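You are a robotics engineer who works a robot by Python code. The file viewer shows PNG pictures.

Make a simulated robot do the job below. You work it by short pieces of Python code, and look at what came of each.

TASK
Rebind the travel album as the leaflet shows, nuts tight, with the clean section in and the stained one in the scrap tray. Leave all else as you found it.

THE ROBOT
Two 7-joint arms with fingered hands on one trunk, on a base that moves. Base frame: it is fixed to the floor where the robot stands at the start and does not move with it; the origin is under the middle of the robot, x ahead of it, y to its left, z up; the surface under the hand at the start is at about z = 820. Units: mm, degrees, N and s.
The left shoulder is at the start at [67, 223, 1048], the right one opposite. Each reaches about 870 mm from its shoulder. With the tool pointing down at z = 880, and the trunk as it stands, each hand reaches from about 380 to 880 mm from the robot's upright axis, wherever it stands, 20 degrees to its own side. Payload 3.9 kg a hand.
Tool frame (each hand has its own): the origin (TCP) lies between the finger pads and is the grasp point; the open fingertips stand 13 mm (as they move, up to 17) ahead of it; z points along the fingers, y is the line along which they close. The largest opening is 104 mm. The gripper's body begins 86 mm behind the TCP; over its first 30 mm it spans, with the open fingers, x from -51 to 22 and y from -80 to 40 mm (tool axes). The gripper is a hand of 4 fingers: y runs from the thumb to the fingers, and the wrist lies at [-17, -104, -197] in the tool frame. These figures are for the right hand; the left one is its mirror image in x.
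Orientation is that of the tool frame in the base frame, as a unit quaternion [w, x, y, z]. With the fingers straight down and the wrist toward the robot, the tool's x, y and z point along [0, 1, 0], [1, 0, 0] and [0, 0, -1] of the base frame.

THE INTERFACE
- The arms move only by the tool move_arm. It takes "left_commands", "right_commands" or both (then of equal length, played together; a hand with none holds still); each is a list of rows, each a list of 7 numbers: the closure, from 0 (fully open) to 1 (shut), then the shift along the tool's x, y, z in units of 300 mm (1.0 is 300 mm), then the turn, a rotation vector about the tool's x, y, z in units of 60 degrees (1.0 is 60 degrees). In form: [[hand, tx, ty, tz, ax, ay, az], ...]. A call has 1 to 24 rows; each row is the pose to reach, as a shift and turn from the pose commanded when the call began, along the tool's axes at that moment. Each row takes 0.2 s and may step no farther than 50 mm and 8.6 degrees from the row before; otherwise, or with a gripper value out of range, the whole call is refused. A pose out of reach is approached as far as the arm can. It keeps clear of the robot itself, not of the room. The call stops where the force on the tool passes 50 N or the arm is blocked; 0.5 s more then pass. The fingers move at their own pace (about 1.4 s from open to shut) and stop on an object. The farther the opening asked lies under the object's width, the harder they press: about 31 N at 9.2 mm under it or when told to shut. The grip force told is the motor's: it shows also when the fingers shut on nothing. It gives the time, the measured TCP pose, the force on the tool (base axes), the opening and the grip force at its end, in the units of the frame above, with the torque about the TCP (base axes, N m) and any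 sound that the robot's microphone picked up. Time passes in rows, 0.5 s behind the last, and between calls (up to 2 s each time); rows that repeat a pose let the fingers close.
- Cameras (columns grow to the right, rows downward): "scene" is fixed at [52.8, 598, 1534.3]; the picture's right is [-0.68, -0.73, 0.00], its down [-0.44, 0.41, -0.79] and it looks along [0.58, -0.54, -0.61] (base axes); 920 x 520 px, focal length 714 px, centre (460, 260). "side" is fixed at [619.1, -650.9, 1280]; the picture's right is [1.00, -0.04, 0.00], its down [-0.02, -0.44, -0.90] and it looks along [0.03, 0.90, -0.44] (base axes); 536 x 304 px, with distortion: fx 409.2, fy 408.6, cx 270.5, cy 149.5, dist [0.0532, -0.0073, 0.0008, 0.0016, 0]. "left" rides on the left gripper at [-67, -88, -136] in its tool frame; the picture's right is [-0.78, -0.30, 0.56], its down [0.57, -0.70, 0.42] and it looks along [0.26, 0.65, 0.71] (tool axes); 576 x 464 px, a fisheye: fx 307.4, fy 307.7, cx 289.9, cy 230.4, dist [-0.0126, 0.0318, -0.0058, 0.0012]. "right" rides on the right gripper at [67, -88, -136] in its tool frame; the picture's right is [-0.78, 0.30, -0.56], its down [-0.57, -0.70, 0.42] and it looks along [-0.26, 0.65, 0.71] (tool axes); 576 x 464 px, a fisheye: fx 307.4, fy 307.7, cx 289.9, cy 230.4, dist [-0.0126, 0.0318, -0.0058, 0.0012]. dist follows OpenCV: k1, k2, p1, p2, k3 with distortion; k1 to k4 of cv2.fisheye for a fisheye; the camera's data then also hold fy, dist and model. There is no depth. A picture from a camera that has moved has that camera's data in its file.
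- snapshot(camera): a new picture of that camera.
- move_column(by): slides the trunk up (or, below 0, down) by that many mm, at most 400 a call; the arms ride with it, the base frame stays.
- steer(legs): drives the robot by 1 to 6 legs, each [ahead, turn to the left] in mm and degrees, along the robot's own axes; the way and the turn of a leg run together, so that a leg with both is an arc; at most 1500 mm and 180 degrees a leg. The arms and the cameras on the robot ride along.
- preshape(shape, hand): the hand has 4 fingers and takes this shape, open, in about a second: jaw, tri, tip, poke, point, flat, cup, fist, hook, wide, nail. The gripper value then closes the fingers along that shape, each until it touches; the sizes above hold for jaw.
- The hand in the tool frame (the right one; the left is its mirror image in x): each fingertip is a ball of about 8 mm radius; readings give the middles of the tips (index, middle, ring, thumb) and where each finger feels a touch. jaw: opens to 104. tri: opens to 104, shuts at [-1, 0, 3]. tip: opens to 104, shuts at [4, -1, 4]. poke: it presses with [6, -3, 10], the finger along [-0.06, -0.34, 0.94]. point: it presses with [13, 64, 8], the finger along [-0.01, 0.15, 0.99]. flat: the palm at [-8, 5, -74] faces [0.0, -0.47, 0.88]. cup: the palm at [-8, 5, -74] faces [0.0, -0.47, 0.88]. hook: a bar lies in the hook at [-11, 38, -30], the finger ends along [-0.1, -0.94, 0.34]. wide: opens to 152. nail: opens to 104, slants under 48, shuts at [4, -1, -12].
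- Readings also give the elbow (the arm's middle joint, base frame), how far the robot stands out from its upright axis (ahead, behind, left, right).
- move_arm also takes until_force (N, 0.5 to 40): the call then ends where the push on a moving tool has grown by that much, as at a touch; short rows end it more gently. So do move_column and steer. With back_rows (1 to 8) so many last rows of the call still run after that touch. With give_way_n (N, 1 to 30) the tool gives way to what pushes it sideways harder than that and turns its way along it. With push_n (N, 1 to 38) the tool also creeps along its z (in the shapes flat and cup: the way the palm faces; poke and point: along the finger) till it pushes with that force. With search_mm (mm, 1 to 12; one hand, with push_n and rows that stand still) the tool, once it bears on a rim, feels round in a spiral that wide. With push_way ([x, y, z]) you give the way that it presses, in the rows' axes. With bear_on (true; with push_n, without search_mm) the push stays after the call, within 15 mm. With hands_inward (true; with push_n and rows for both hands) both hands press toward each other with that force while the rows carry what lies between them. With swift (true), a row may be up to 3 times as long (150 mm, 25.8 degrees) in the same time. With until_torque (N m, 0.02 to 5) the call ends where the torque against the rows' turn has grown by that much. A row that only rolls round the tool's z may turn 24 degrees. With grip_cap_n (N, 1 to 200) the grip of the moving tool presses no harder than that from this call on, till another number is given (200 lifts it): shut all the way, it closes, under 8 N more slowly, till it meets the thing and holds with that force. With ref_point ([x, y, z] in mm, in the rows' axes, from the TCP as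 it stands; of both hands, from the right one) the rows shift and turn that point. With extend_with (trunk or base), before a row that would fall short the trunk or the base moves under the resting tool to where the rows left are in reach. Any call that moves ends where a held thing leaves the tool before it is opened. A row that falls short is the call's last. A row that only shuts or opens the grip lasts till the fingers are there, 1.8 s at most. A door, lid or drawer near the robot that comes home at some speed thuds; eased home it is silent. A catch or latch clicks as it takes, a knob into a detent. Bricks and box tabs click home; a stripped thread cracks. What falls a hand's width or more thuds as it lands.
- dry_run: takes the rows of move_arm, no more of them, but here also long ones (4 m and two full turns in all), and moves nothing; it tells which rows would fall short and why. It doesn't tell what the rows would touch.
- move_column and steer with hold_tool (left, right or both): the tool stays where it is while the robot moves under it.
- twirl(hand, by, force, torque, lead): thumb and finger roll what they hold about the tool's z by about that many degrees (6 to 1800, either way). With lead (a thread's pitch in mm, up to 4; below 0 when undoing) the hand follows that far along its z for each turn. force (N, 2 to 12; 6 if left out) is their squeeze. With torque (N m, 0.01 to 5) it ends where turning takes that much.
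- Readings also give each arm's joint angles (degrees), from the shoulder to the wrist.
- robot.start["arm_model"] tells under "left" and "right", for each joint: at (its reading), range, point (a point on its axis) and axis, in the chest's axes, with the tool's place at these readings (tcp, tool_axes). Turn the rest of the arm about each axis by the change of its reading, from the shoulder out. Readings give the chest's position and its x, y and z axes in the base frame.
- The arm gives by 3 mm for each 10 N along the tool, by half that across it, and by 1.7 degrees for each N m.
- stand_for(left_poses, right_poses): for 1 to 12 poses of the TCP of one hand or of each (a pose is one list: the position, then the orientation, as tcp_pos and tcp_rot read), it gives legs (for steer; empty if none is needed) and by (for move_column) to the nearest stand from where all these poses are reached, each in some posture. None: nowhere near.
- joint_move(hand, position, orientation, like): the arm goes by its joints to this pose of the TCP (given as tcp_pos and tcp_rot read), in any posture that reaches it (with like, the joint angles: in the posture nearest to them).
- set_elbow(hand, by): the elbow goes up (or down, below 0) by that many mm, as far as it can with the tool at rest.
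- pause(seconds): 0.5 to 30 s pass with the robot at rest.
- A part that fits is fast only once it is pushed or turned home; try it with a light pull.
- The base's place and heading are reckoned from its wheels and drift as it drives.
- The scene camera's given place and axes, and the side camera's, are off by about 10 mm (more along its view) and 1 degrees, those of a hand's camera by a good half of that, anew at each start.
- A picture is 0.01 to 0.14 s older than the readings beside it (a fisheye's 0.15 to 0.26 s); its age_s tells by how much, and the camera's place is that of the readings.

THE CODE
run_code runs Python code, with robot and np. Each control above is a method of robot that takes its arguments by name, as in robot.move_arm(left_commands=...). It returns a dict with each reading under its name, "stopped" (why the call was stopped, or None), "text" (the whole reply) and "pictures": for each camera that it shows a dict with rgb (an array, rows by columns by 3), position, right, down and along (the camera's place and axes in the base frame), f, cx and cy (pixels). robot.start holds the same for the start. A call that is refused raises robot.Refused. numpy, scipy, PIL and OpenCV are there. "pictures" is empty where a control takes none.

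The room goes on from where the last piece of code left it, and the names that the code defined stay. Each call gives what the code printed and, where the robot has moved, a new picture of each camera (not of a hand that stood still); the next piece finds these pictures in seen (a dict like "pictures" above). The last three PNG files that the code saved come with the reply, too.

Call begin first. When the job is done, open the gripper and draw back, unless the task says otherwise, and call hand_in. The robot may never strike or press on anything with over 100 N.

Request:
begin()

```text
The code runs in /workdir/runs/start0.
t: 0.0
left_tcp_pos: [377.3, 474.7, 939.6]
left_tcp_rot: [0.001, 0.707, 0.707, -0.001]
left_wrist_force: [0.9, 1.4, -0.2]
left_wrist_torque: [0.01, 0.0, 0.01]
left_grip_width: 103.6
left_grip_force: 0.2
left_shape: jaw
left_fingertips: [[-11.2, 59.8, 2.9], [12.0, 59.6, 3.6], [35.5, 60.7, -0.5], [-0.5, -60.3, 0.7]]
left_joint angles: [-9.8, 47.6, 48.5, 135.1, 67.6, -104.8, 8.3]
left_elbow: [43.8, 451.9, 868.9]
right_tcp_pos: [530.8, 37.7, 1056.8]
right_tcp_rot: [0.0, 0.708, 0.706, 0.0]
right_wrist_force: [-0.4, -0.8, 0.2]
right_wrist_torque: [0.0, 0.0, 0.0]
right_grip_width: 103.4
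right_grip_force: 0.2
right_shape: jaw
right_fingertips: [[11.6, 58.9, 2.8], [-11.5, 59.1, 3.6], [-35.1, 59.6, 0.6], [0.3, -59.2, 1.1]]
right_joint angles: [96.1, 41.8, -52.1, 91.0, -112.0, 99.9, -116.4]
right_elbow: [362.0, -297.5, 1141.9]
trunk travel left (down, up): [-500.0, 440.0]
robot x, y, heading: [-1.5, 3.0, -0.0]
stands out: [608.0, 235.0, 530.0, 370.0]
chest position: [0.5, -1.2, 1046.5]
chest axes: [[1.0, 0.0, -0.0001], [0.0, 1.0, -0.0001], [0.0001, 0.0001, 1.0]]
at 0 s; pictures: scene, right, left, side
```

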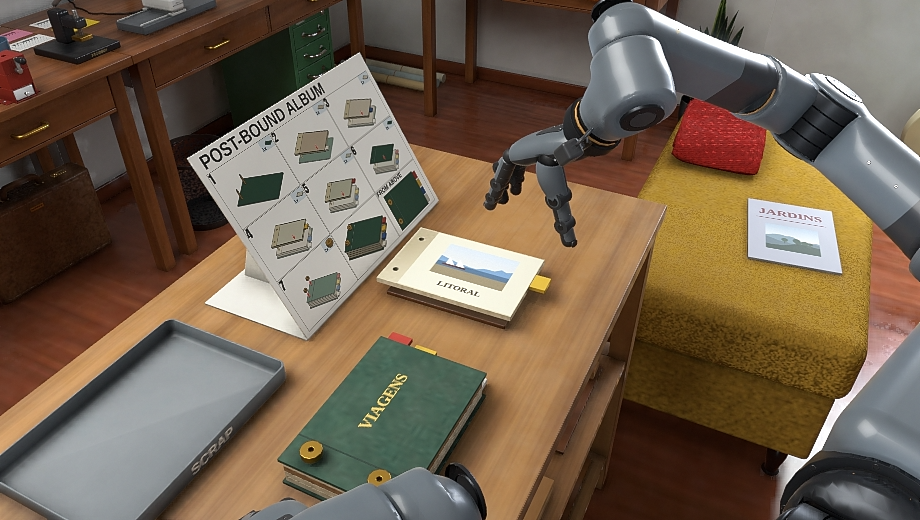

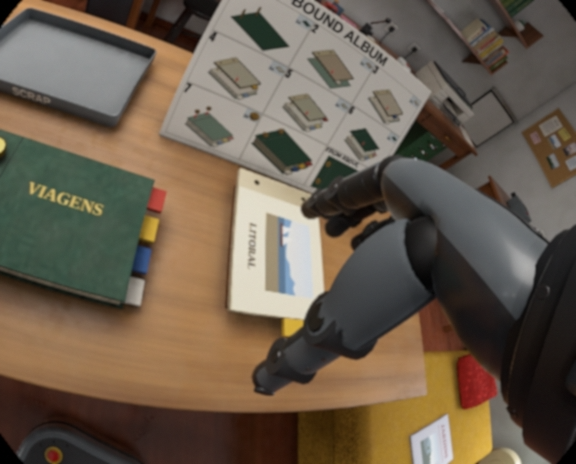

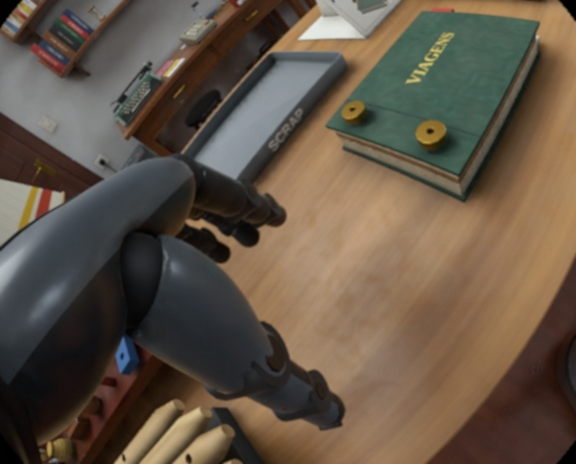

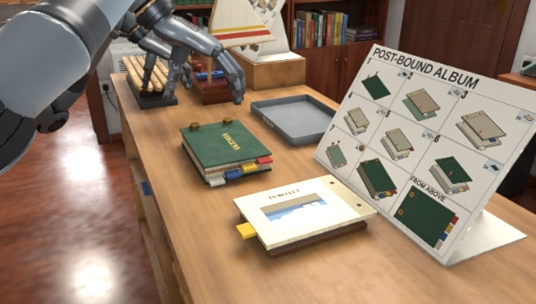

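```python
from PIL import Image
import cv2, json, os
P=robot.start['pictures']
for k,v in P.items():
    print(k,{a:(b if a!='rgb' else b.shape) for a,b in v.items()})
print(robot.start.keys())
print(robot.start['arm_model'])
def crop(pic,x0,y0,x1,y1,s,name):
    im=Image.fromarray(pic['rgb'] if isinstance(pic,dict) else pic).crop((x0,y0,x1,y1))
    im=im.resize((int(im.width*s),int(im.height*s)),Image.LANCZOS); im.save(name); return im
crop(P['scene'],180,40,450,345,4,'a.png')
crop(P['side'],300,30,536,280,4,'b.png')
crop(P['scene'],250,210,580,520,3,'c.png')
```

```text
scene {'position': array([  52.8,  598. , 1534.3]), 'right': array([-0.6821, -0.7312,  0.    ]), 'down': array([-0.4449,  0.415 , -0.7936]), 'along': array([ 0.5803, -0.5414, -0.6084]), 'f': 714.3, 'cx': 460.0, 'cy': 260.0, 'age_s': 0.114, 'rgb': (520, 920, 3)}
right {'position': array([ 442.6,  106.2, 1191.8]), 'right': array([ 0.2984, -0.775 ,  0.5572]), 'down': array([-0.7002, -0.5744, -0.424 ]), 'along': array([ 0.6486, -0.2636, -0.714 ]), 'f': 307.4, 'cx': 289.9, 'cy': 230.4, 'fy': 307.7, 'dist': array([-0.0126,  0.0318, -0.0058,  0.0012]), 'model': 'fisheye', 'age_s': 0.191, 'rgb': (464, 576, 3)}
left {'position': array([ 287.5,  406.5, 1075.5]), 'right': array([-0.2966, -0.7764, -0.5562]), 'down': array([-0.7011,  0.5724, -0.4252]), 'along': array([ 0.6484,  0.2638, -0.7141]), 'f': 307.4, 'cx': 289.9, 'cy': 230.4, 'fy': 307.7, 'dist': array([-0.0126,  0.0318, -0.0058,  0.0012]), 'model': 'fisheye', 'age_s': 0.179, 'rgb': (464, 576, 3)}
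side {'position': array([ 619.1, -650.9, 1280. ]), 'right': array([ 0.9993, -0.0362,  0.    ]), 'down': array([-0.0159, -0.4386, -0.8985]), 'along': array([ 0.0325,  0.898 , -0.4389]), 'f': 409.2, 'cx': 270.5, 'cy': 149.5, 'fy': 408.6, 'dist': array([ 0.0532, -0.0073,  0.0008,  0.0016,  0.    ]), 'model': 'radial', 'age_s': 0.11, 'rgb': (304, 536, 3)}
dict_keys(['stopped', 'text', 't', 'left_tcp_pos', 'left_tcp_rot', 'left_wrist_force', 'left_wrist_torque', 'left_grip_width', 'left_grip_force', 'left_shape', 'left_fingertips', 'left_joint angles', 'left_elbow', 'right_tcp_pos', 'right_tcp_rot', 'right_wrist_force', 'right_wrist_torque', 'right_grip_width', 'right_grip_force', 'right_shape', 'right_fingertips', 'right_joint angles', 'right_elbow', 'trunk travel left (down, up)', 'robot x, y, heading', 'stands out', 'chest position', 'chest axes', 'pictures', 'arm_model'])
{'left': {'at': [-9.79, 47.57, 48.49, 135.15, 67.63, -104.82, 8.31], 'range': [[-66.0, 170.0], [-23.0, 147.0], [-147.0, 147.0], [2.0, 144.0], [-164.0, 164.0], [-115.0, 115.0], [-172.0, 172.0]], 'point': [[69.9, 153.4, 0.1], [66.4, 222.8, 0.4], [53.6, 286.5, -57.1], [45.3, 451.3, -178.1], [123.9, 462.9, -97.7], [272.4, 491.4, 88.5], [305.5, 491.4, 44.6]], 'axis': [[0.0, -0.9553, -0.2957], [0.9855, 0.0503, -0.1623], [0.1466, -0.7345, 0.6626], [0.6811, -0.4109, -0.6061], [-0.6099, 0.1397, -0.7801], [-0.1154, -0.9895, -0.087], [-0.6019, 0.0, 0.7986]], 'slides': [False, False, False, False, False, False, False], 'tcp': [376.9, 474.6, -108.0], 'tool_axes': [[0.0001, 1.0, 0.0], [1.0, -0.0001, 0.0001], [0.0001, 0.0, -1.0]]}, 'right': {'at': [96.09, 41.8, -52.09, 91.0, -111.97, 99.92, -116.39], 'range': [[-66.0, 170.0], [-23.0, 147.0], [-147.0, 147.0], [2.0, 144.0], [-164.0, 164.0], [-115.0, 115.0], [-172.0, 172.0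]], 'point': [[69.9, -153.7, 0.1], [90.3, -216.5, 21.8], [168.7, -248.5, 40.4], [359.5, -297.2, 96.1], [413.3, -211.5, 146.5], [426.2, 20.3, 206.3], [459.3, 20.3, 162.4]], 'axis': [[0.0, -0.9554, 0.2954], [0.1062, -0.2937, -0.95], [0.904, -0.3694, 0.2153], [-0.3383, -0.31, 0.8885], [0.2458, 0.8823, 0.4014], [-0.7158, 0.4444, -0.5386], [0.6014, 0.0005, -0.7989]], 'slides': [False, False, False, False, False, False, False], 'tcp': [530.6, 37.2, 9.7], 'tool_axes': [[-0.0004, 1.0, 0.0004], [1.0, 0.0004, -0.0005], [-0.0005, 0.0004, -1.0]]}}
at 0 s; pictures: a.png, b.png, c.png
```

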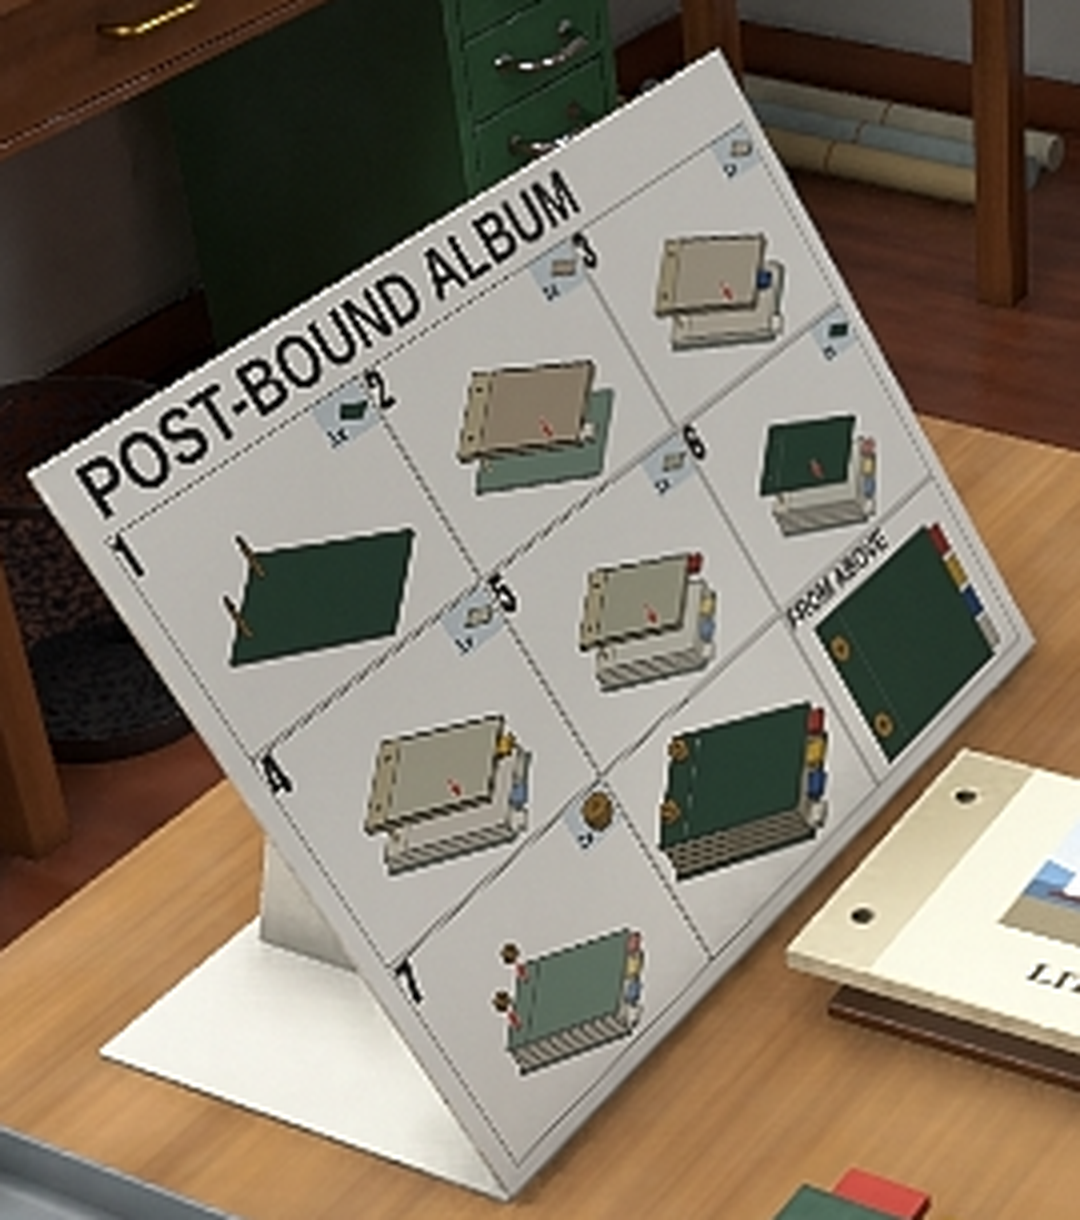

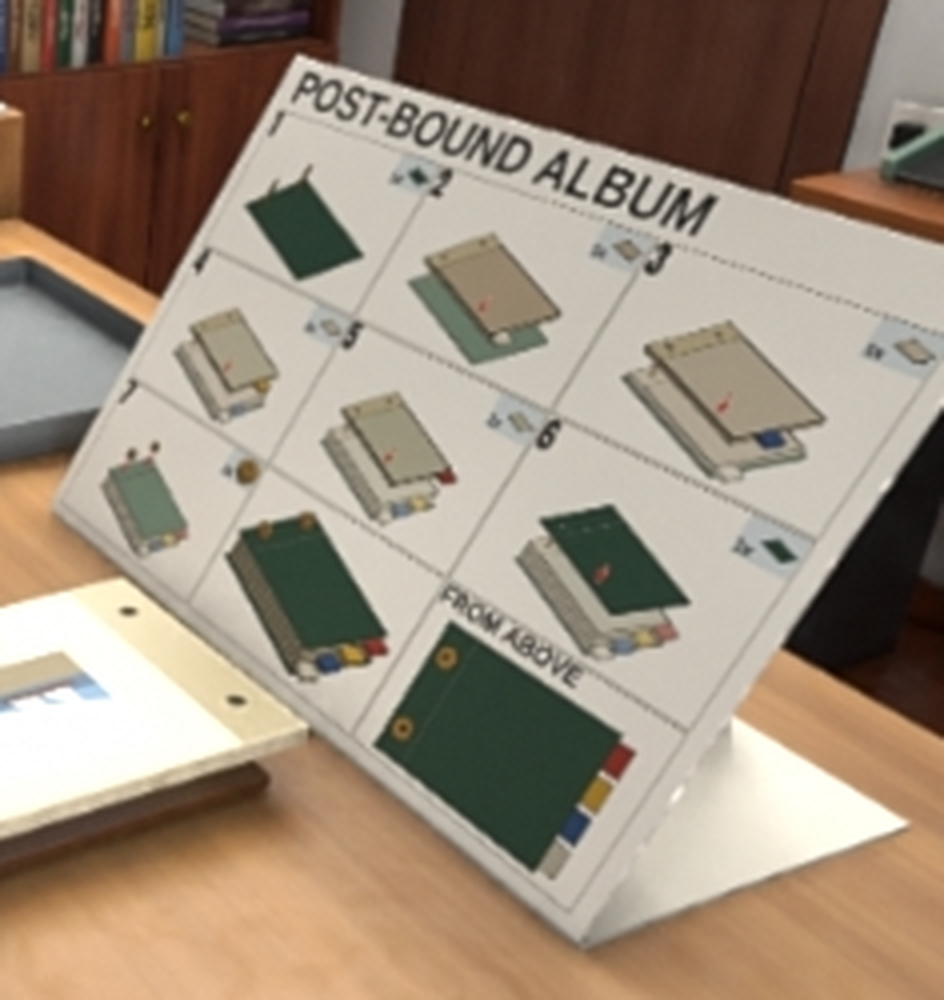

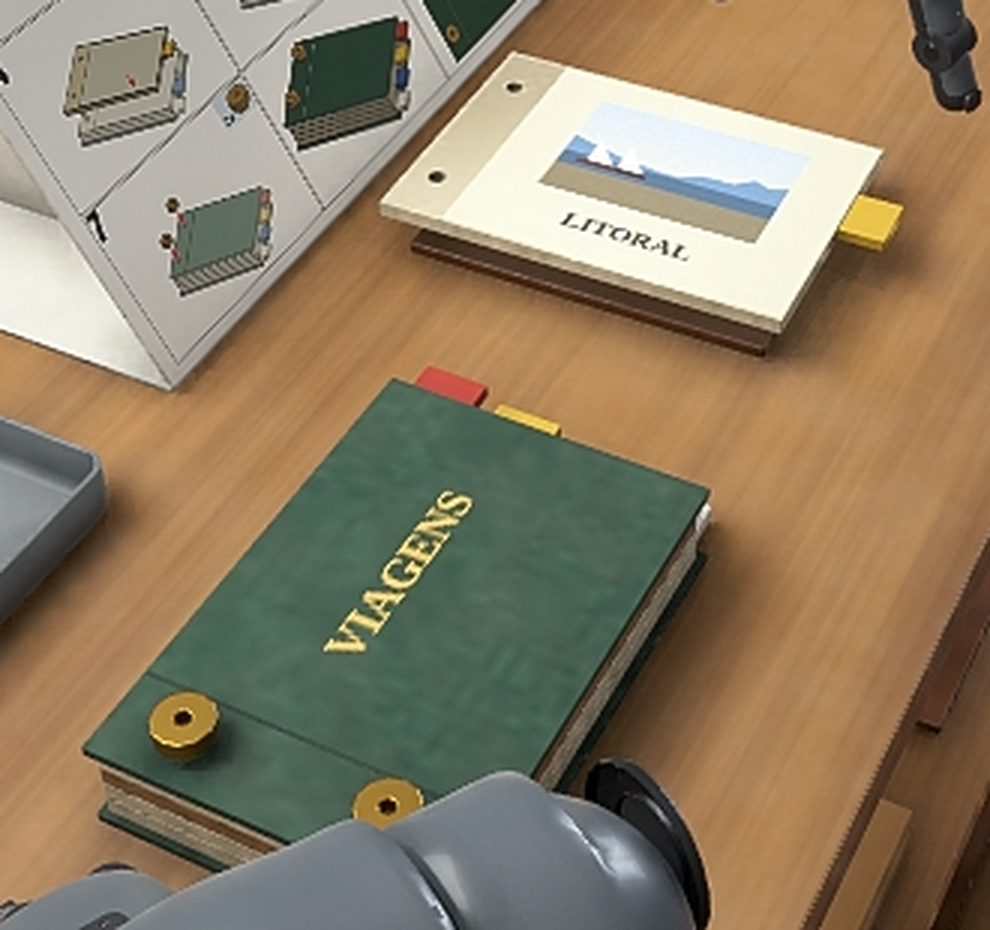

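```python
from scipy.spatial.transform import Rotation as Rot
np.set_printoptions(precision=1,suppress=True,linewidth=150)
def ray(pic,u,v):
    K=np.array([[pic['f'],0,pic['cx']],[0,pic.get('fy',pic['f']),pic['cy']],[0,0,1.]])
    m=pic.get('model')
    if m=='fisheye':
        x=(u-K[0,2])/K[0,0]; y=(v-K[1,2])/K[1,1]; rd=np.hypot(x,y); th=rd; k=pic['dist']
        for _ in range(20):
            f=th*(1+k[0]*th**2+k[1]*th**4+k[2]*th**6+k[3]*th**8)-rd
            df=1+3*k[0]*th**2+5*k[1]*th**4+7*k[2]*th**6+9*k[3]*th**8
            th-=f/df
        d=np.array([np.sin(th)*x/max(rd,1e-9),np.sin(th)*y/max(rd,1e-9),np.cos(th)])
    elif m=='radial':
        p=cv2.undistortPoints(np.array([[[u,v]]],float),K,np.array(pic['dist']))[0,0]; d=np.array([p[0],p[1],1])
    else: d=np.array([(u-K[0,2])/K[0,0],(v-K[1,2])/K[1,1],1])
    w=d[0]*np.array(pic['right'])+d[1]*np.array(pic['down'])+d[2]*np.array(pic['along'])
    return np.array(pic['position'],float),w/np.linalg.norm(w)
def proj(pic,X):
    X=np.atleast_2d(np.array(X,float))-np.array(pic['position'])
    c=np.stack([X@np.array(pic['right']),X@np.array(pic['down']),X@np.array(pic['along'])],1)
    m=pic.get('model'); fx=pic['f']; fy=pic.get('fy',fx)
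    if m=='fisheye':
        r=np.hypot(c[:,0],c[:,1]); th=np.arctan2(r,c[:,2]); k=pic['dist']
        rd=th*(1+k[0]*th**2+k[1]*th**4+k[2]*th**6+k[3]*th**8); s=rd/np.maximum(r,1e-9)
        x=c[:,0]*s; y=c[:,1]*s
    else:
        x=c[:,0]/c[:,2]; y=c[:,1]/c[:,2]
        if m=='radial':
            k1,k2,p1,p2,k3=pic['dist']; r2=x*x+y*y; g=1+k1*r2+k2*r2**2+k3*r2**3
            x,y=x*g+2*p1*x*y+p2*(r2+2*x*x), y*g+p1*(r2+2*y*y)+2*p2*x*y
    return np.stack([fx*x+pic['cx'],fy*y+pic['cy']],1)
def onz(pic,u,v,z):
    o,d=ray(pic,u,v); return o+d*(z-o[2])/d[2]
def tri(*obs):
    A=np.zeros((3,3)); b=np.zeros(3); R=[]
    for pic,u,v in obs:
        o,d=ray(pic,u,v); M=np.eye(3)-np.outer(d,d); A+=M; b+=M@o; R.append((o,M))
    X=np.linalg.solve(A,b); return X,[round(float(np.linalg.norm(M@(X-o))),1) for o,M in R]
S,L,R_,D=P['scene'],P['left'],P['right'],P['side']
print('nut far',tri((S,311,449),(L,353,109),(D,228,120)))
print('nut near',tri((S,379,478),(L,431,131),(D,195,125)))
print('cover corners')
print(tri((S,278,460),(L,327,126)))
print(tri((S,381,336),(L,421,12),(R_,154,180),(D,272,153)))
print(tri((S,487,373),(L,540,21),(R_,124,303),(D,206,168)))
print('clean')
print(tri((S,377,279),(R_,240,169),(D,330,175)))
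print(tri((S,510,320),(R_,229,309),(D,233,199)))
print(tri((S,545,260),(D,267,245)))
print(tri((S,421,227),(D,377,212)))
print('holes',tri((S,395,269),(R_,257,182),(D,332,182)),tri((S,421,239),(D,359,205)))
print('leaflet',tri((S,307,339),(R_,161,134),(D,313,158)),tri((S,439,200),(D,446,266)),tri((S,187,158),(D,375,44)))
for p in [(170,320),(283,362),(0,490),(150,520)]: print('tray',onz(S,*p,840))
for p in [(666,206),(640,272),(520,515),(420,148),(0,412)]: print('table',onz(S,*p,820))
```

```text
nut far (array([544.4, 366.6, 875.2]), [6.8, 8.2, 3.2])
nut near (array([460.6, 332.6, 874.2]), [7.4, 7.5, 1.2])
cover corners
(array([561.9, 400. , 868.6]), [6.8, 6.8])
(array([656. , 182.8, 865.1]), [14.0, 6.6, 11.6, 3.6])
(array([509.6, 121.7, 861.2]), [14.1, 11.8, 11.3, 0.5])
clean
(array([775.4, 102.3, 849.2]), [13.0, 14.8, 2.6])
(array([574.7,  17.8, 844.9]), [13.5, 15.4, 4.7])
(array([ 627.6, -117.6,  842.1]), [5.8, 5.8])
(array([832.1, -33.4, 843.3]), [5.6, 5.6])
holes (array([773.1,  68.8, 851.8]), [12.8, 14.1, 2.1]) (array([804.7, -10.1, 843.8]), [5.3, 5.3])
leaflet (array([762.1, 241.1, 819.4]), [11.2, 15.9, 6.1]) (array([ 914. , -144.7,  812.9]), [7.9, 7.9]) (array([ 892.7,  300.5, 1078.7]), [3.6, 3.6])
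tray [896.  382.3 840. ]
tray [712.5 308.5 840. ]
tray [757.  648.7 840. ]
tray [605.6 541.5 840. ]
table [ 596.2 -422.7  820. ]
table [ 513.4 -227.7  820. ]
table [344.5 233.8 820. ]
table [1068.6 -236.7  820. ]
table [902.8 614.4 820. ]
at 0 s; pictures: none, as the robot has not moved
```

```python
import pickle,time
ST={'last':robot.start}
GR={'left':0.0,'right':0.0}
def q2R(q): return Rot.from_quat([q[1],q[2],q[3],q[0]]).as_matrix()
def R2q(R):
    q=Rot.from_matrix(R).as_quat(); return [float(q[3]),float(q[0]),float(q[1]),float(q[2])]
def upd(r):
    ST['last']={**ST['last'],**r}; return r
def pose(h):
    r=ST['last']; return np.array(r[h+'_tcp_pos'],float),q2R(r[h+'_tcp_rot'])
CMD={h:pose(h) for h in ('left','right')}
def Rz(a): return Rot.from_euler('z',a,degrees=True).as_matrix()
def Ry(a): return Rot.from_euler('y',a,degrees=True).as_matrix()
def Rx(a): return Rot.from_euler('x',a,degrees=True).as_matrix()
RD=np.array([[0,1,0],[1,0,0],[0,0,-1.]]).T
def row(p0,R0,p,R,g):
    return [float(g)]+[float(x) for x in R0.T@(p-p0)/300]+[float(x) for x in np.degrees(Rot.from_matrix(R0.T@R).as_rotvec())/60]
def show(r,hs=('left','right')):
    print('t',r.get('t'),'stopped:',r.get('stopped'))
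    for h in hs:
        if h+'_tcp_pos' in r:
            print(' ',h,np.array(r[h+'_tcp_pos']),'F',np.array(r[h+'_wrist_force']),'T',r[h+'_wrist_torque'],'w',r[h+'_grip_width'],'gf',r[h+'_grip_force'],'J',np.round(r[h+'_joint angles']).astype(int))
    known=('t:','left_','right_','trunk travel','robot x','stands out','chest')
    for l in r['text'].split('\n'):
        if l and (not l.startswith(known) or 'touch' in l): print('   #',l)
print(onz(D,150,100,820),onz(D,215,100,820),onz(D,270,85,820), onz(D,112,75,820))
p,R=pose('left')
rows=[row(p,R,p+np.array([10,-10,40.])*i,R,0) for i in range(1,5)]
r=upd(robot.move_arm(left_commands=rows)); print(r['text']); print(r.keys(), r['pictures'].keys())
```

```text
[258.8 687.7 820. ] [478.4 681.1 820. ] [671.3 846.1 820. ] [  38. 1000.  820.]
t: 1.4
left_tcp_pos: [416.2, 434.8, 1099.7]
left_tcp_rot: [0.001, 0.707, 0.707, -0.002]
left_wrist_force: [-0.4, 0.9, 0.1]
left_wrist_torque: [0.0, 0.01, -0.02]
left_grip_width: 103.6
left_grip_force: 0.1
left_shape: jaw
left_fingertips: [[-11.2, 59.8, 2.9], [12.0, 59.6, 3.6], [35.5, 60.7, -0.5], [-0.5, -60.3, 0.7]]
left_joint angles: [-5.9, 83.4, 52.5, 121.6, 91.9, -100.3, 25.6]
left_elbow: [75.3, 514.3, 1042.4]
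right_tcp_pos: [531.2, 38.3, 1056.2]
right_tcp_rot: [0.0, 0.708, 0.706, -0.001]
right_wrist_force: [-0.3, 0.5, -0.1]
right_wrist_torque: [-0.02, 0.03, -0.01]
right_grip_width: 103.4
right_grip_force: 0.2
right_shape: jaw
right_fingertips: [[11.6, 58.9, 2.8], [-11.5, 59.1, 3.6], [-34.4, 59.8, 0.0], [0.3, -59.2, 1.1]]
right_joint angles: [95.5, 41.9, -52.4, 91.6, -112.3, 99.5, -116.0]
right_elbow: [359.7, -296.8, 1147.8]
left joints allow a turn about the tool's z of: [90.0, -60.0]
trunk travel left (down, up): [-500.0, 440.0]
robot x, y, heading: [-1.5, 3.0, -0.0]
stands out: [609.0, 235.0, 579.0, 370.0]
chest position: [0.5, 0.5, 1054.0]
chest axes: [[1.0, -0.0001, -0.0003], [0.0001, 1.0, -0.0007], [0.0003, 0.0007, 1.0]]
dict_keys(['stopped', 'text', 't', 'left_tcp_pos', 'left_tcp_rot', 'left_wrist_force', 'left_wrist_torque', 'left_grip_width', 'left_grip_force', 'left_shape', 'left_fingertips', 'left_joint angles', 'left_elbow', 'right_tcp_pos', 'right_tcp_rot', 'right_wrist_force', 'right_wrist_torque', 'right_grip_width', 'right_grip_force', 'right_shape', 'right_fingertips', 'right_joint angles', 'right_elbow', "left joints allow a turn about the tool's z of", 'trunk travel left (down, up)', 'robot x, y, heading', 'stands out', 'chest position', 'chest axes', 'pictures']) dict_keys([])
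at 1 s; pictures: scene, left, side
```

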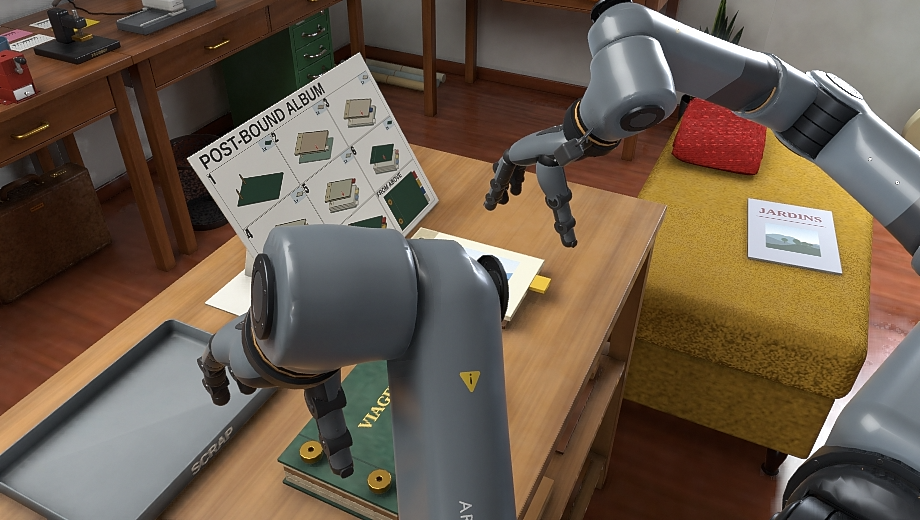

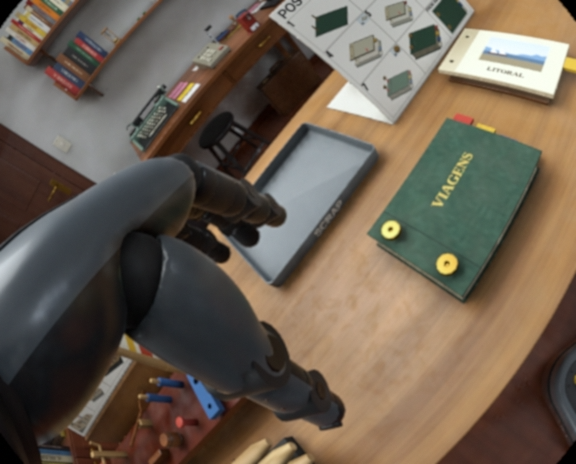

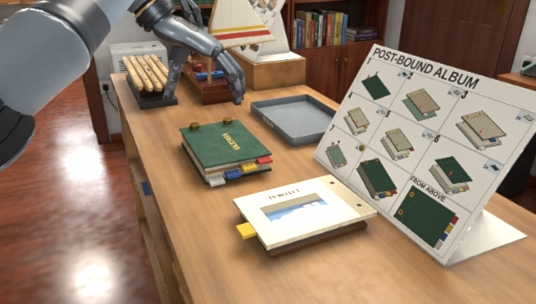

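```python
VIEWS=[]  # (camera, picture, base-epoch, tcp pose)
for k in ('left','right'): VIEWS.append((k,P[k],0,None))
VIEWS.append(('left',seen['left'],0,pose('left')))
print({a:(b if a!='rgb' else b.shape) for a,b in seen['left'].items()}, [list(seen['left']['position'])])
r=upd(robot.steer(legs=[[0,22]])); print(r['text'])
```

```text
{'position': array([ 328.5,  367.4, 1237.4]), 'right': array([-0.3, -0.8, -0.6]), 'down': array([-0.7,  0.6, -0.4]), 'along': array([ 0.6,  0.3, -0.7]), 'f': 307.4, 'cx': 289.9, 'cy': 230.4, 'fy': 307.7, 'dist': array([-0.,  0., -0.,  0.]), 'model': 'fisheye', 'age_s': 0.196, 'rgb': (464, 576, 3)} [[np.float64(328.5), np.float64(367.4), np.float64(1237.4)]]
t: 3.6
left_tcp_pos: [223.3, 558.9, 1101.2]
left_tcp_rot: [0.0, 0.559, 0.829, 0.0]
left_wrist_force: [0.0, -0.2, -0.8]
left_wrist_torque: [0.02, -0.01, -0.06]
left_grip_width: 103.6
left_grip_force: 0.0
left_shape: jaw
left_fingertips: [[-11.2, 59.8, 2.9], [12.0, 59.6, 3.6], [35.5, 60.7, -0.5], [-0.5, -60.3, 0.7]]
left_joint angles: [-5.9, 83.2, 52.5, 121.6, 91.9, -100.4, 25.6]
left_elbow: [-124.0, 502.9, 1043.2]
right_tcp_pos: [478.1, 233.3, 1056.4]
right_tcp_rot: [-0.001, 0.558, 0.83, -0.001]
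right_wrist_force: [-0.1, -0.2, -0.9]
right_wrist_torque: [0.02, -0.02, -0.01]
right_grip_width: 103.4
right_grip_force: 0.0
right_shape: jaw
right_fingertips: [[11.6, 58.9, 2.8], [-11.5, 59.1, 3.6], [-34.4, 59.8, 0.0], [0.3, -59.2, 1.1]]
right_joint angles: [95.5, 41.9, -52.4, 91.6, -112.3, 99.5, -116.0]
right_elbow: [446.3, -142.0, 1146.8]
trunk travel left (down, up): [-506.0, 434.0]
robot x, y, heading: [-0.6, -0.5, 21.9]
stands out: [608.0, 243.0, 579.0, 371.0]
chest position: [-0.7, -1.1, 1053.1]
chest axes: [[0.9269, 0.3753, -0.0002], [-0.3753, 0.9269, 0.0002], [0.0003, -0.0001, 1.0]]
at 4 s; pictures: scene, right, left, side
```

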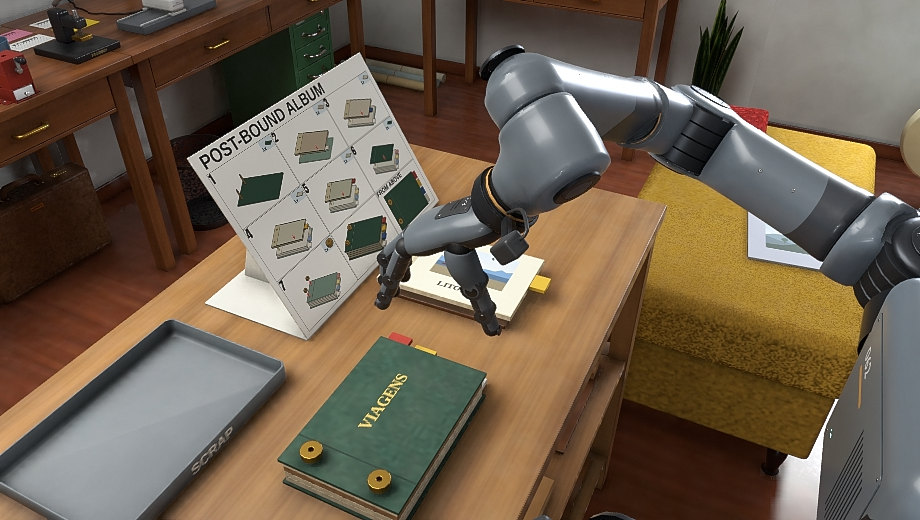

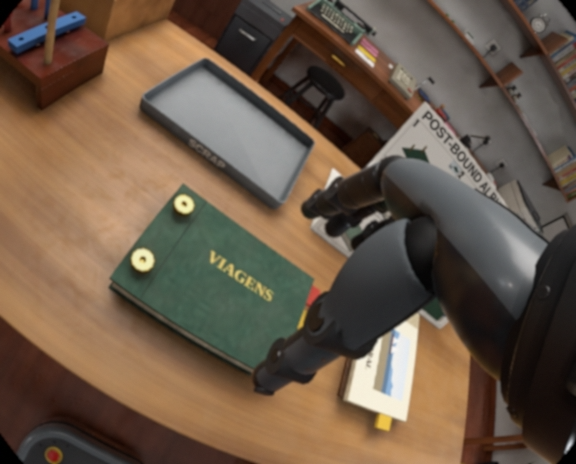

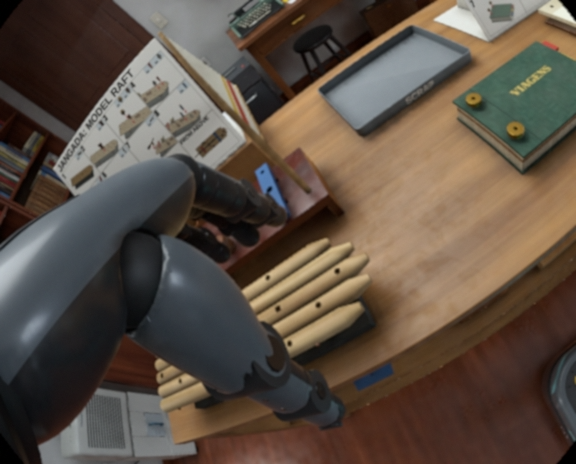

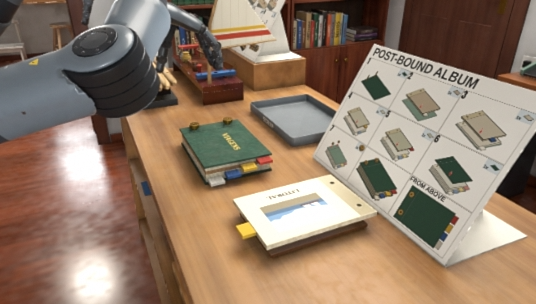

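```python
WB=Rz(-22.0)   # base -> work frame
def pose(h,r=None):
    r=r or ST['last']; return WB@np.array(r[h+'_tcp_pos'],float),WB@q2R(r[h+'_tcp_rot'])
def wpic(pic):
    d=dict(pic)
    for k in ('position','right','down','along'): d[k]=WB@np.array(pic[k],float)
    return d
def show(r,hs=('left','right')):
    print('t',r.get('t'),'stopped:',r.get('stopped'))
    for h in hs:
        if h+'_tcp_pos' in r:
            p,R=pose(h,r)
            print(' ',h,p,'rv',np.degrees(Rot.from_matrix(R@RD.T).as_rotvec()),'F',WB@np.array(r[h+'_wrist_force']),'T',np.round(WB@np.array(r[h+'_wrist_torque']),2).tolist(),'w',r[h+'_grip_width'],'gf',r[h+'_grip_force'],'J',np.round(r[h+'_joint angles']).astype(int))
    known=('t:','left_','right_','trunk travel','robot x','stands out','chest')
    for l in r['text'].split('\n'):
        if l and (not l.startswith(known) or 'touch' in l) and 'joints allow' not in l: print('   #',l)
def path(p0,R0,p1,R1,step=40,ang=7.5,n=None):
    rv=Rot.from_matrix(R0.T@R1).as_rotvec()
    if n is None: n=max(1,int(np.ceil(max(np.linalg.norm(p1-p0)/step,np.degrees(np.linalg.norm(rv))/ang))))
    return [(p0+(p1-p0)*i/n,R0@Rot.from_rotvec(rv*i/n).as_matrix()) for i in range(1,n+1)]
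def dry(h,p1,R1,g=None):
    p0,R0=pose(h); g=GR[h] if g is None else g
    pts=path(p0,R0,np.array(p1,float),R1,n=8)
    r=robot.dry_run(**{h+'_commands':[row(p0,R0,p,R,g) for p,R in pts]}); return r
def goto(h,p1,R1=None,g=None,step=40,ang=7.5,quiet=False,**kw):
    p1=np.array(p1,float)
    if g is not None: GR[h]=g
    for it in range(4):
        p0,R0=pose(h)
        if R1 is None: R1=R0
        pts=path(p0,R0,p1,R1,step,ang)
        more=len(pts)>24; pts=pts[:24]
        r=upd(robot.move_arm(**{h+'_commands':[row(p0,R0,p,R,GR[h]) for p,R in pts]},**kw))
        if r['stopped'] or not more: break
    if not quiet or r['stopped']: show(r,(h,))
    return r
def snap(c,keep=True):
    r=robot.snapshot(camera=c); pic=wpic(r['pictures'][c])
    if c+'_tcp_pos' in r: upd(r)
    if c in('left','right'):
        pic['tcp']=pose(c); pic['cam']=c
        if keep: VIEWS.append(pic)
    return pic
def save(pic,name,s=1):
    im=Image.fromarray(pic['rgb']); 
    if s!=1: im=im.resize((int(im.width*s),int(im.height*s)),Image.LANCZOS)
    im.save(name)
def montage(pics,name,cols=2):
    ims=[p['rgb'] if isinstance(p,dict) else np.array(p) for p in pics]
    while len(ims)%cols: ims.append(np.zeros_like(ims[0]))
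    Image.fromarray(np.vstack([np.hstack(ims[i:i+cols]) for i in range(0,len(ims),cols)])).save(name)
VIEWS=[]
a=snap('right'); b=snap('left')
print(robot.snapshot(camera='side').keys())
for tgt in [([500,-120,1000],RD),([480,-170,930],Rz(35)@RD),([470,-380,950],RD),([480,-200,930],Rz(60)@Ry(-20)@RD)]:
    print(dry('right',*tgt)['text'])
```

```text
dict_keys(['stopped', 'text', 'taken', 'pictures'])
every row is in reach
right fingertips at the last pose, as now bent (base frame): [[558.0, 110.0, 998.0], [568.0, 89.0, 997.0], [577.0, 66.0, 1001.0], [452.0, 54.0, 999.0]]
every row is in reach
right fingertips at the last pose, as now bent (base frame): [[530.0, 79.0, 928.0], [550.0, 67.0, 927.0], [570.0, 54.0, 931.0], [476.0, -28.0, 929.0]]
every row is in reach
right fingertips at the last pose, as now bent (base frame): [[628.0, -143.0, 948.0], [637.0, -164.0, 947.0], [646.0, -186.0, 951.0], [522.0, -198.0, 949.0]]
right hand would fall short: row 6, 7, 8 (row 6: joint 7 at its end (1 is at the shoulder); short by 21.0 mm and 6.0 degrees; another posture of the arm reaches the last pose; with extend_with the robot looks for a place from which the rows are in reach)
right fingertips at the last pose, as now bent (base frame): [[516.0, 52.0, 948.0], [538.0, 50.0, 947.0], [562.0, 46.0, 951.0], [512.0, -61.0, 909.0]]
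at 4 s; pictures: scene, side
```

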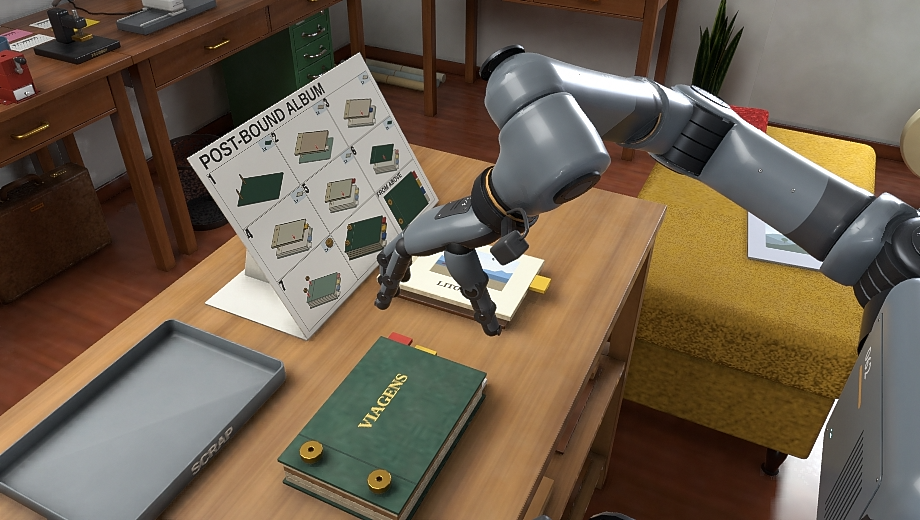

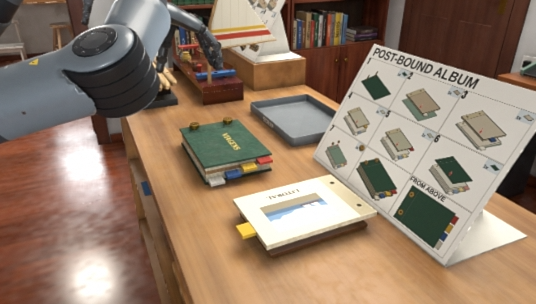

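```python
pics=[]
for tgt in [([500,-120,1000],RD),([560,-180,960],RD),([480,-170,930],Rz(25)@RD),([470,-380,950],RD),([600,-400,960],Rz(20)@RD),([600,-230,1000],Rz(-30)@RD)]:
    goto('right',*tgt); pics.append(snap('right'))
montage(pics,'a.png',3)
```

```text
t 5.1 stopped: None
  right [ 500.4 -120.1 1000.3] rv [ 0.1 -0.1  0. ] F [ 0.1 -0.8  0.2] T [0.01, -0.02, 0.04] w 103.4 gf 0.1 J [  76   74  -45  116 -105   89 -122]
t 6.2 stopped: None
  right [ 557.7 -179.6  960.7] rv [-0.1  0.1  0.2] F [ 0.4  0.3 -0.6] T [0.0, 0.0, -0.01] w 103.7 gf 0.0 J [  68   78  -46  108 -107   78 -133]
t 7.5 stopped: None
  right [ 480.3 -168.6  928.9] rv [-0.3 -0.4 24.7] F [-0.4 -0.5  0.7] T [-0.01, 0.01, -0.03] w 103.7 gf 0.1 J [  54   92  -41  122  -92   60 -155]
t 9.1 stopped: None
  right [ 471.8 -381.1  951. ] rv [ 0.2  0.7 -0.1] F [ 0.3 -0.   0. ] T [0.0, 0.01, 0.01] w 103.7 gf 0.0 J [  45  129  -51  116  -65   42 -172]
t 10.0 stopped: None
  right [ 487.  -383.   951.6] rv [0.5 0.3 2.5] F [ 0.4  0.  -0.9] T [0.02, 0.02, 0.02] w 103.7 gf 0.1 J [  70  121  -72  113  -73   48 -172]
   # right hand out of reach, approached as far as the arm can: row 1 (row 1: joint 7 at its end (1 is at the shoulder); short by 16.0 mm and 3.0 degrees)
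t 11.6 stopped: None
  right [ 600.3 -229.7  998.4] rv [ -0.5  -0.1 -30. ] F [-0.1 -0.6  0.1] T [0.0, 0.01, -0.04] w 103.7 gf 0.0 J [  88   75  -64   96 -110   91 -112]
at 12 s; pictures: scene, right, side, a.png
```

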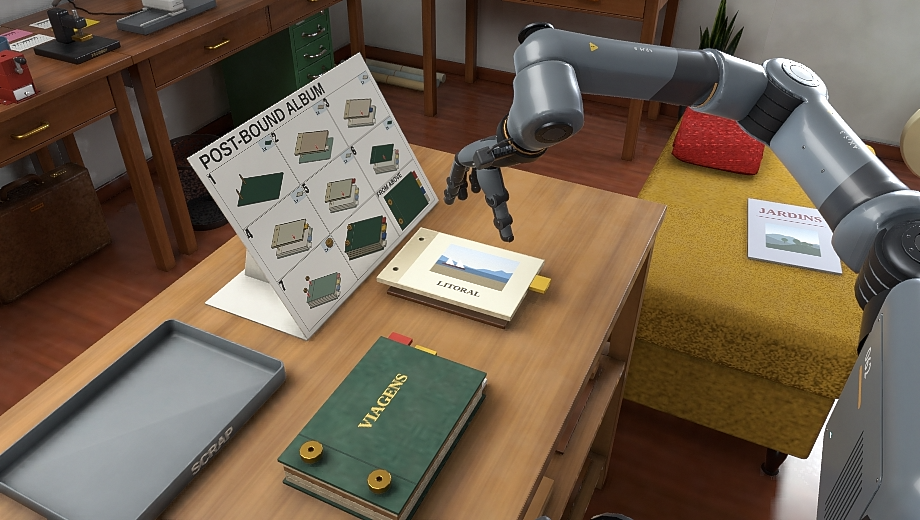

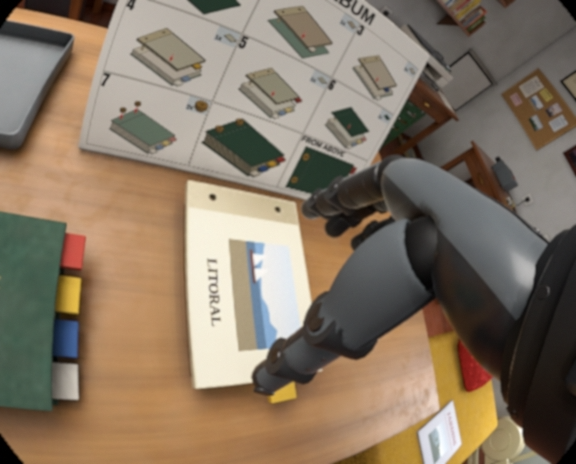

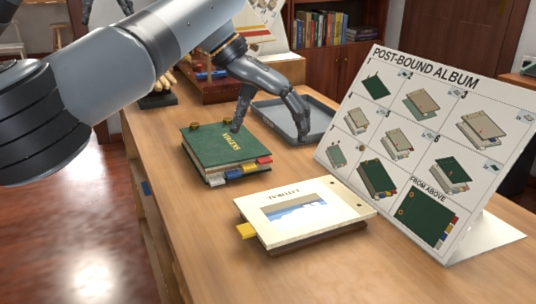

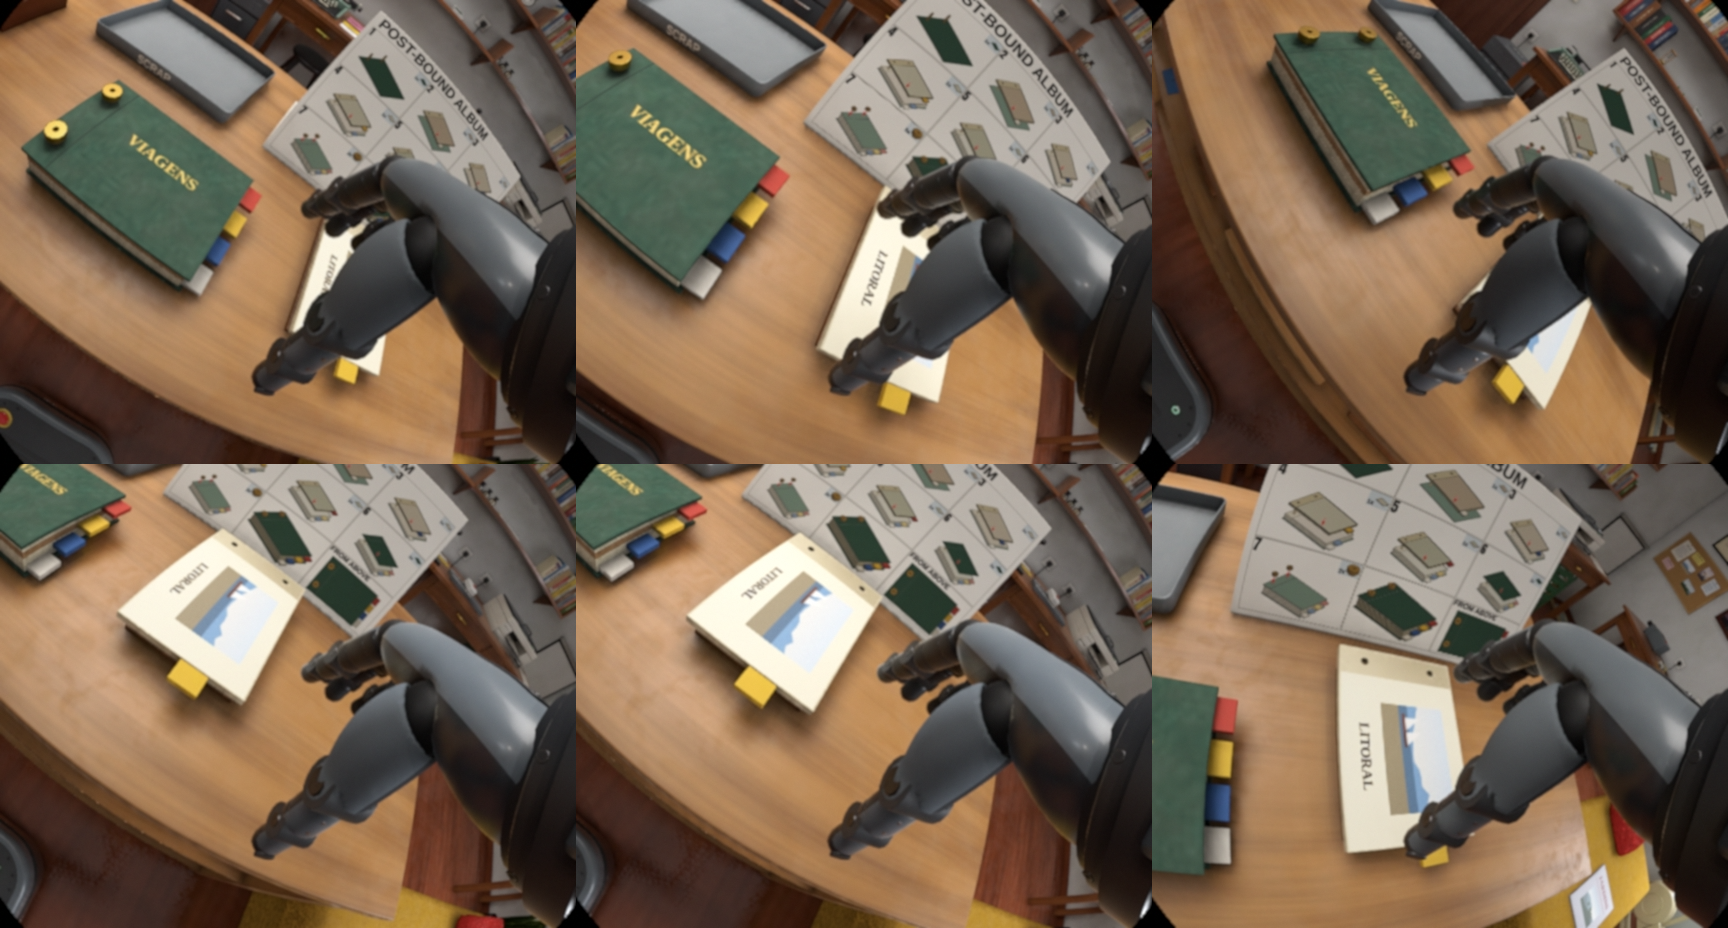

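```python
goto('right',[560,-300,1020],Rz(-30)@RD); pics=[snap('right')]
for tgt in [([420,400,1060],RD),([520,280,980],RD),([560,230,950],Rz(25)@RD),([500,330,900],Rz(-25)@RD),([560,130,1000],Rz(10)@RD)]:
    goto('left',*tgt); pics.append(snap('left'))
montage(pics,'a.png',3)
```

```text
t 12.7 stopped: None
  right [ 561.9 -299.7 1018.6] rv [  0.1   0.1 -29.9] F [ 0.5 -0.1  1. ] T [0.01, -0.0, -0.01] w 103.7 gf 0.0 J [  84   90  -61  103 -104   87 -118]
t 13.5 stopped: None
  left [ 417.9  400.9 1057.8] rv [0.  0.  0.2] F [-0.7 -0.8  1.2] T [-0.04, 0.01, -0.02] w 103.6 gf 0.0 J [ -8  79  49 131  88 -97  31]
t 15.0 stopped: None
  left [519.3 277.  982. ] rv [0.1 0.3 0. ] F [-0.4 -0.1 -0.1] T [0.01, 0.01, 0.02] w 103.7 gf 0.1 J [ -8 124  18 130  92 -51  55]
t 16.4 stopped: None
  left [561.7 231.5 950.8] rv [ 0.  -0.3 24.8] F [0.2 0.5 0.1] T [-0.01, -0.04, -0.01] w 103.7 gf 0.1 J [-31 146  35 122  86 -54  95]
t 18.3 stopped: None
  left [500.5 330.4 899.8] rv [ -0.1   0.1 -25.1] F [ 0.4 -0.7  0. ] T [0.01, 0.05, -0.01] w 103.7 gf 0.1 J [-28 104  29 126  95 -46  12]
t 20.0 stopped: None
  left [559.9 130.3 999.4] rv [ 0.1  0.1 10.1] F [-0.9 -0.3 -0.3] T [0.01, -0.01, 0.02] w 103.7 gf 0.0 J [-45 147  62 117  89 -62  83]
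at 20 s; pictures: scene, right, left, side, a.png
```

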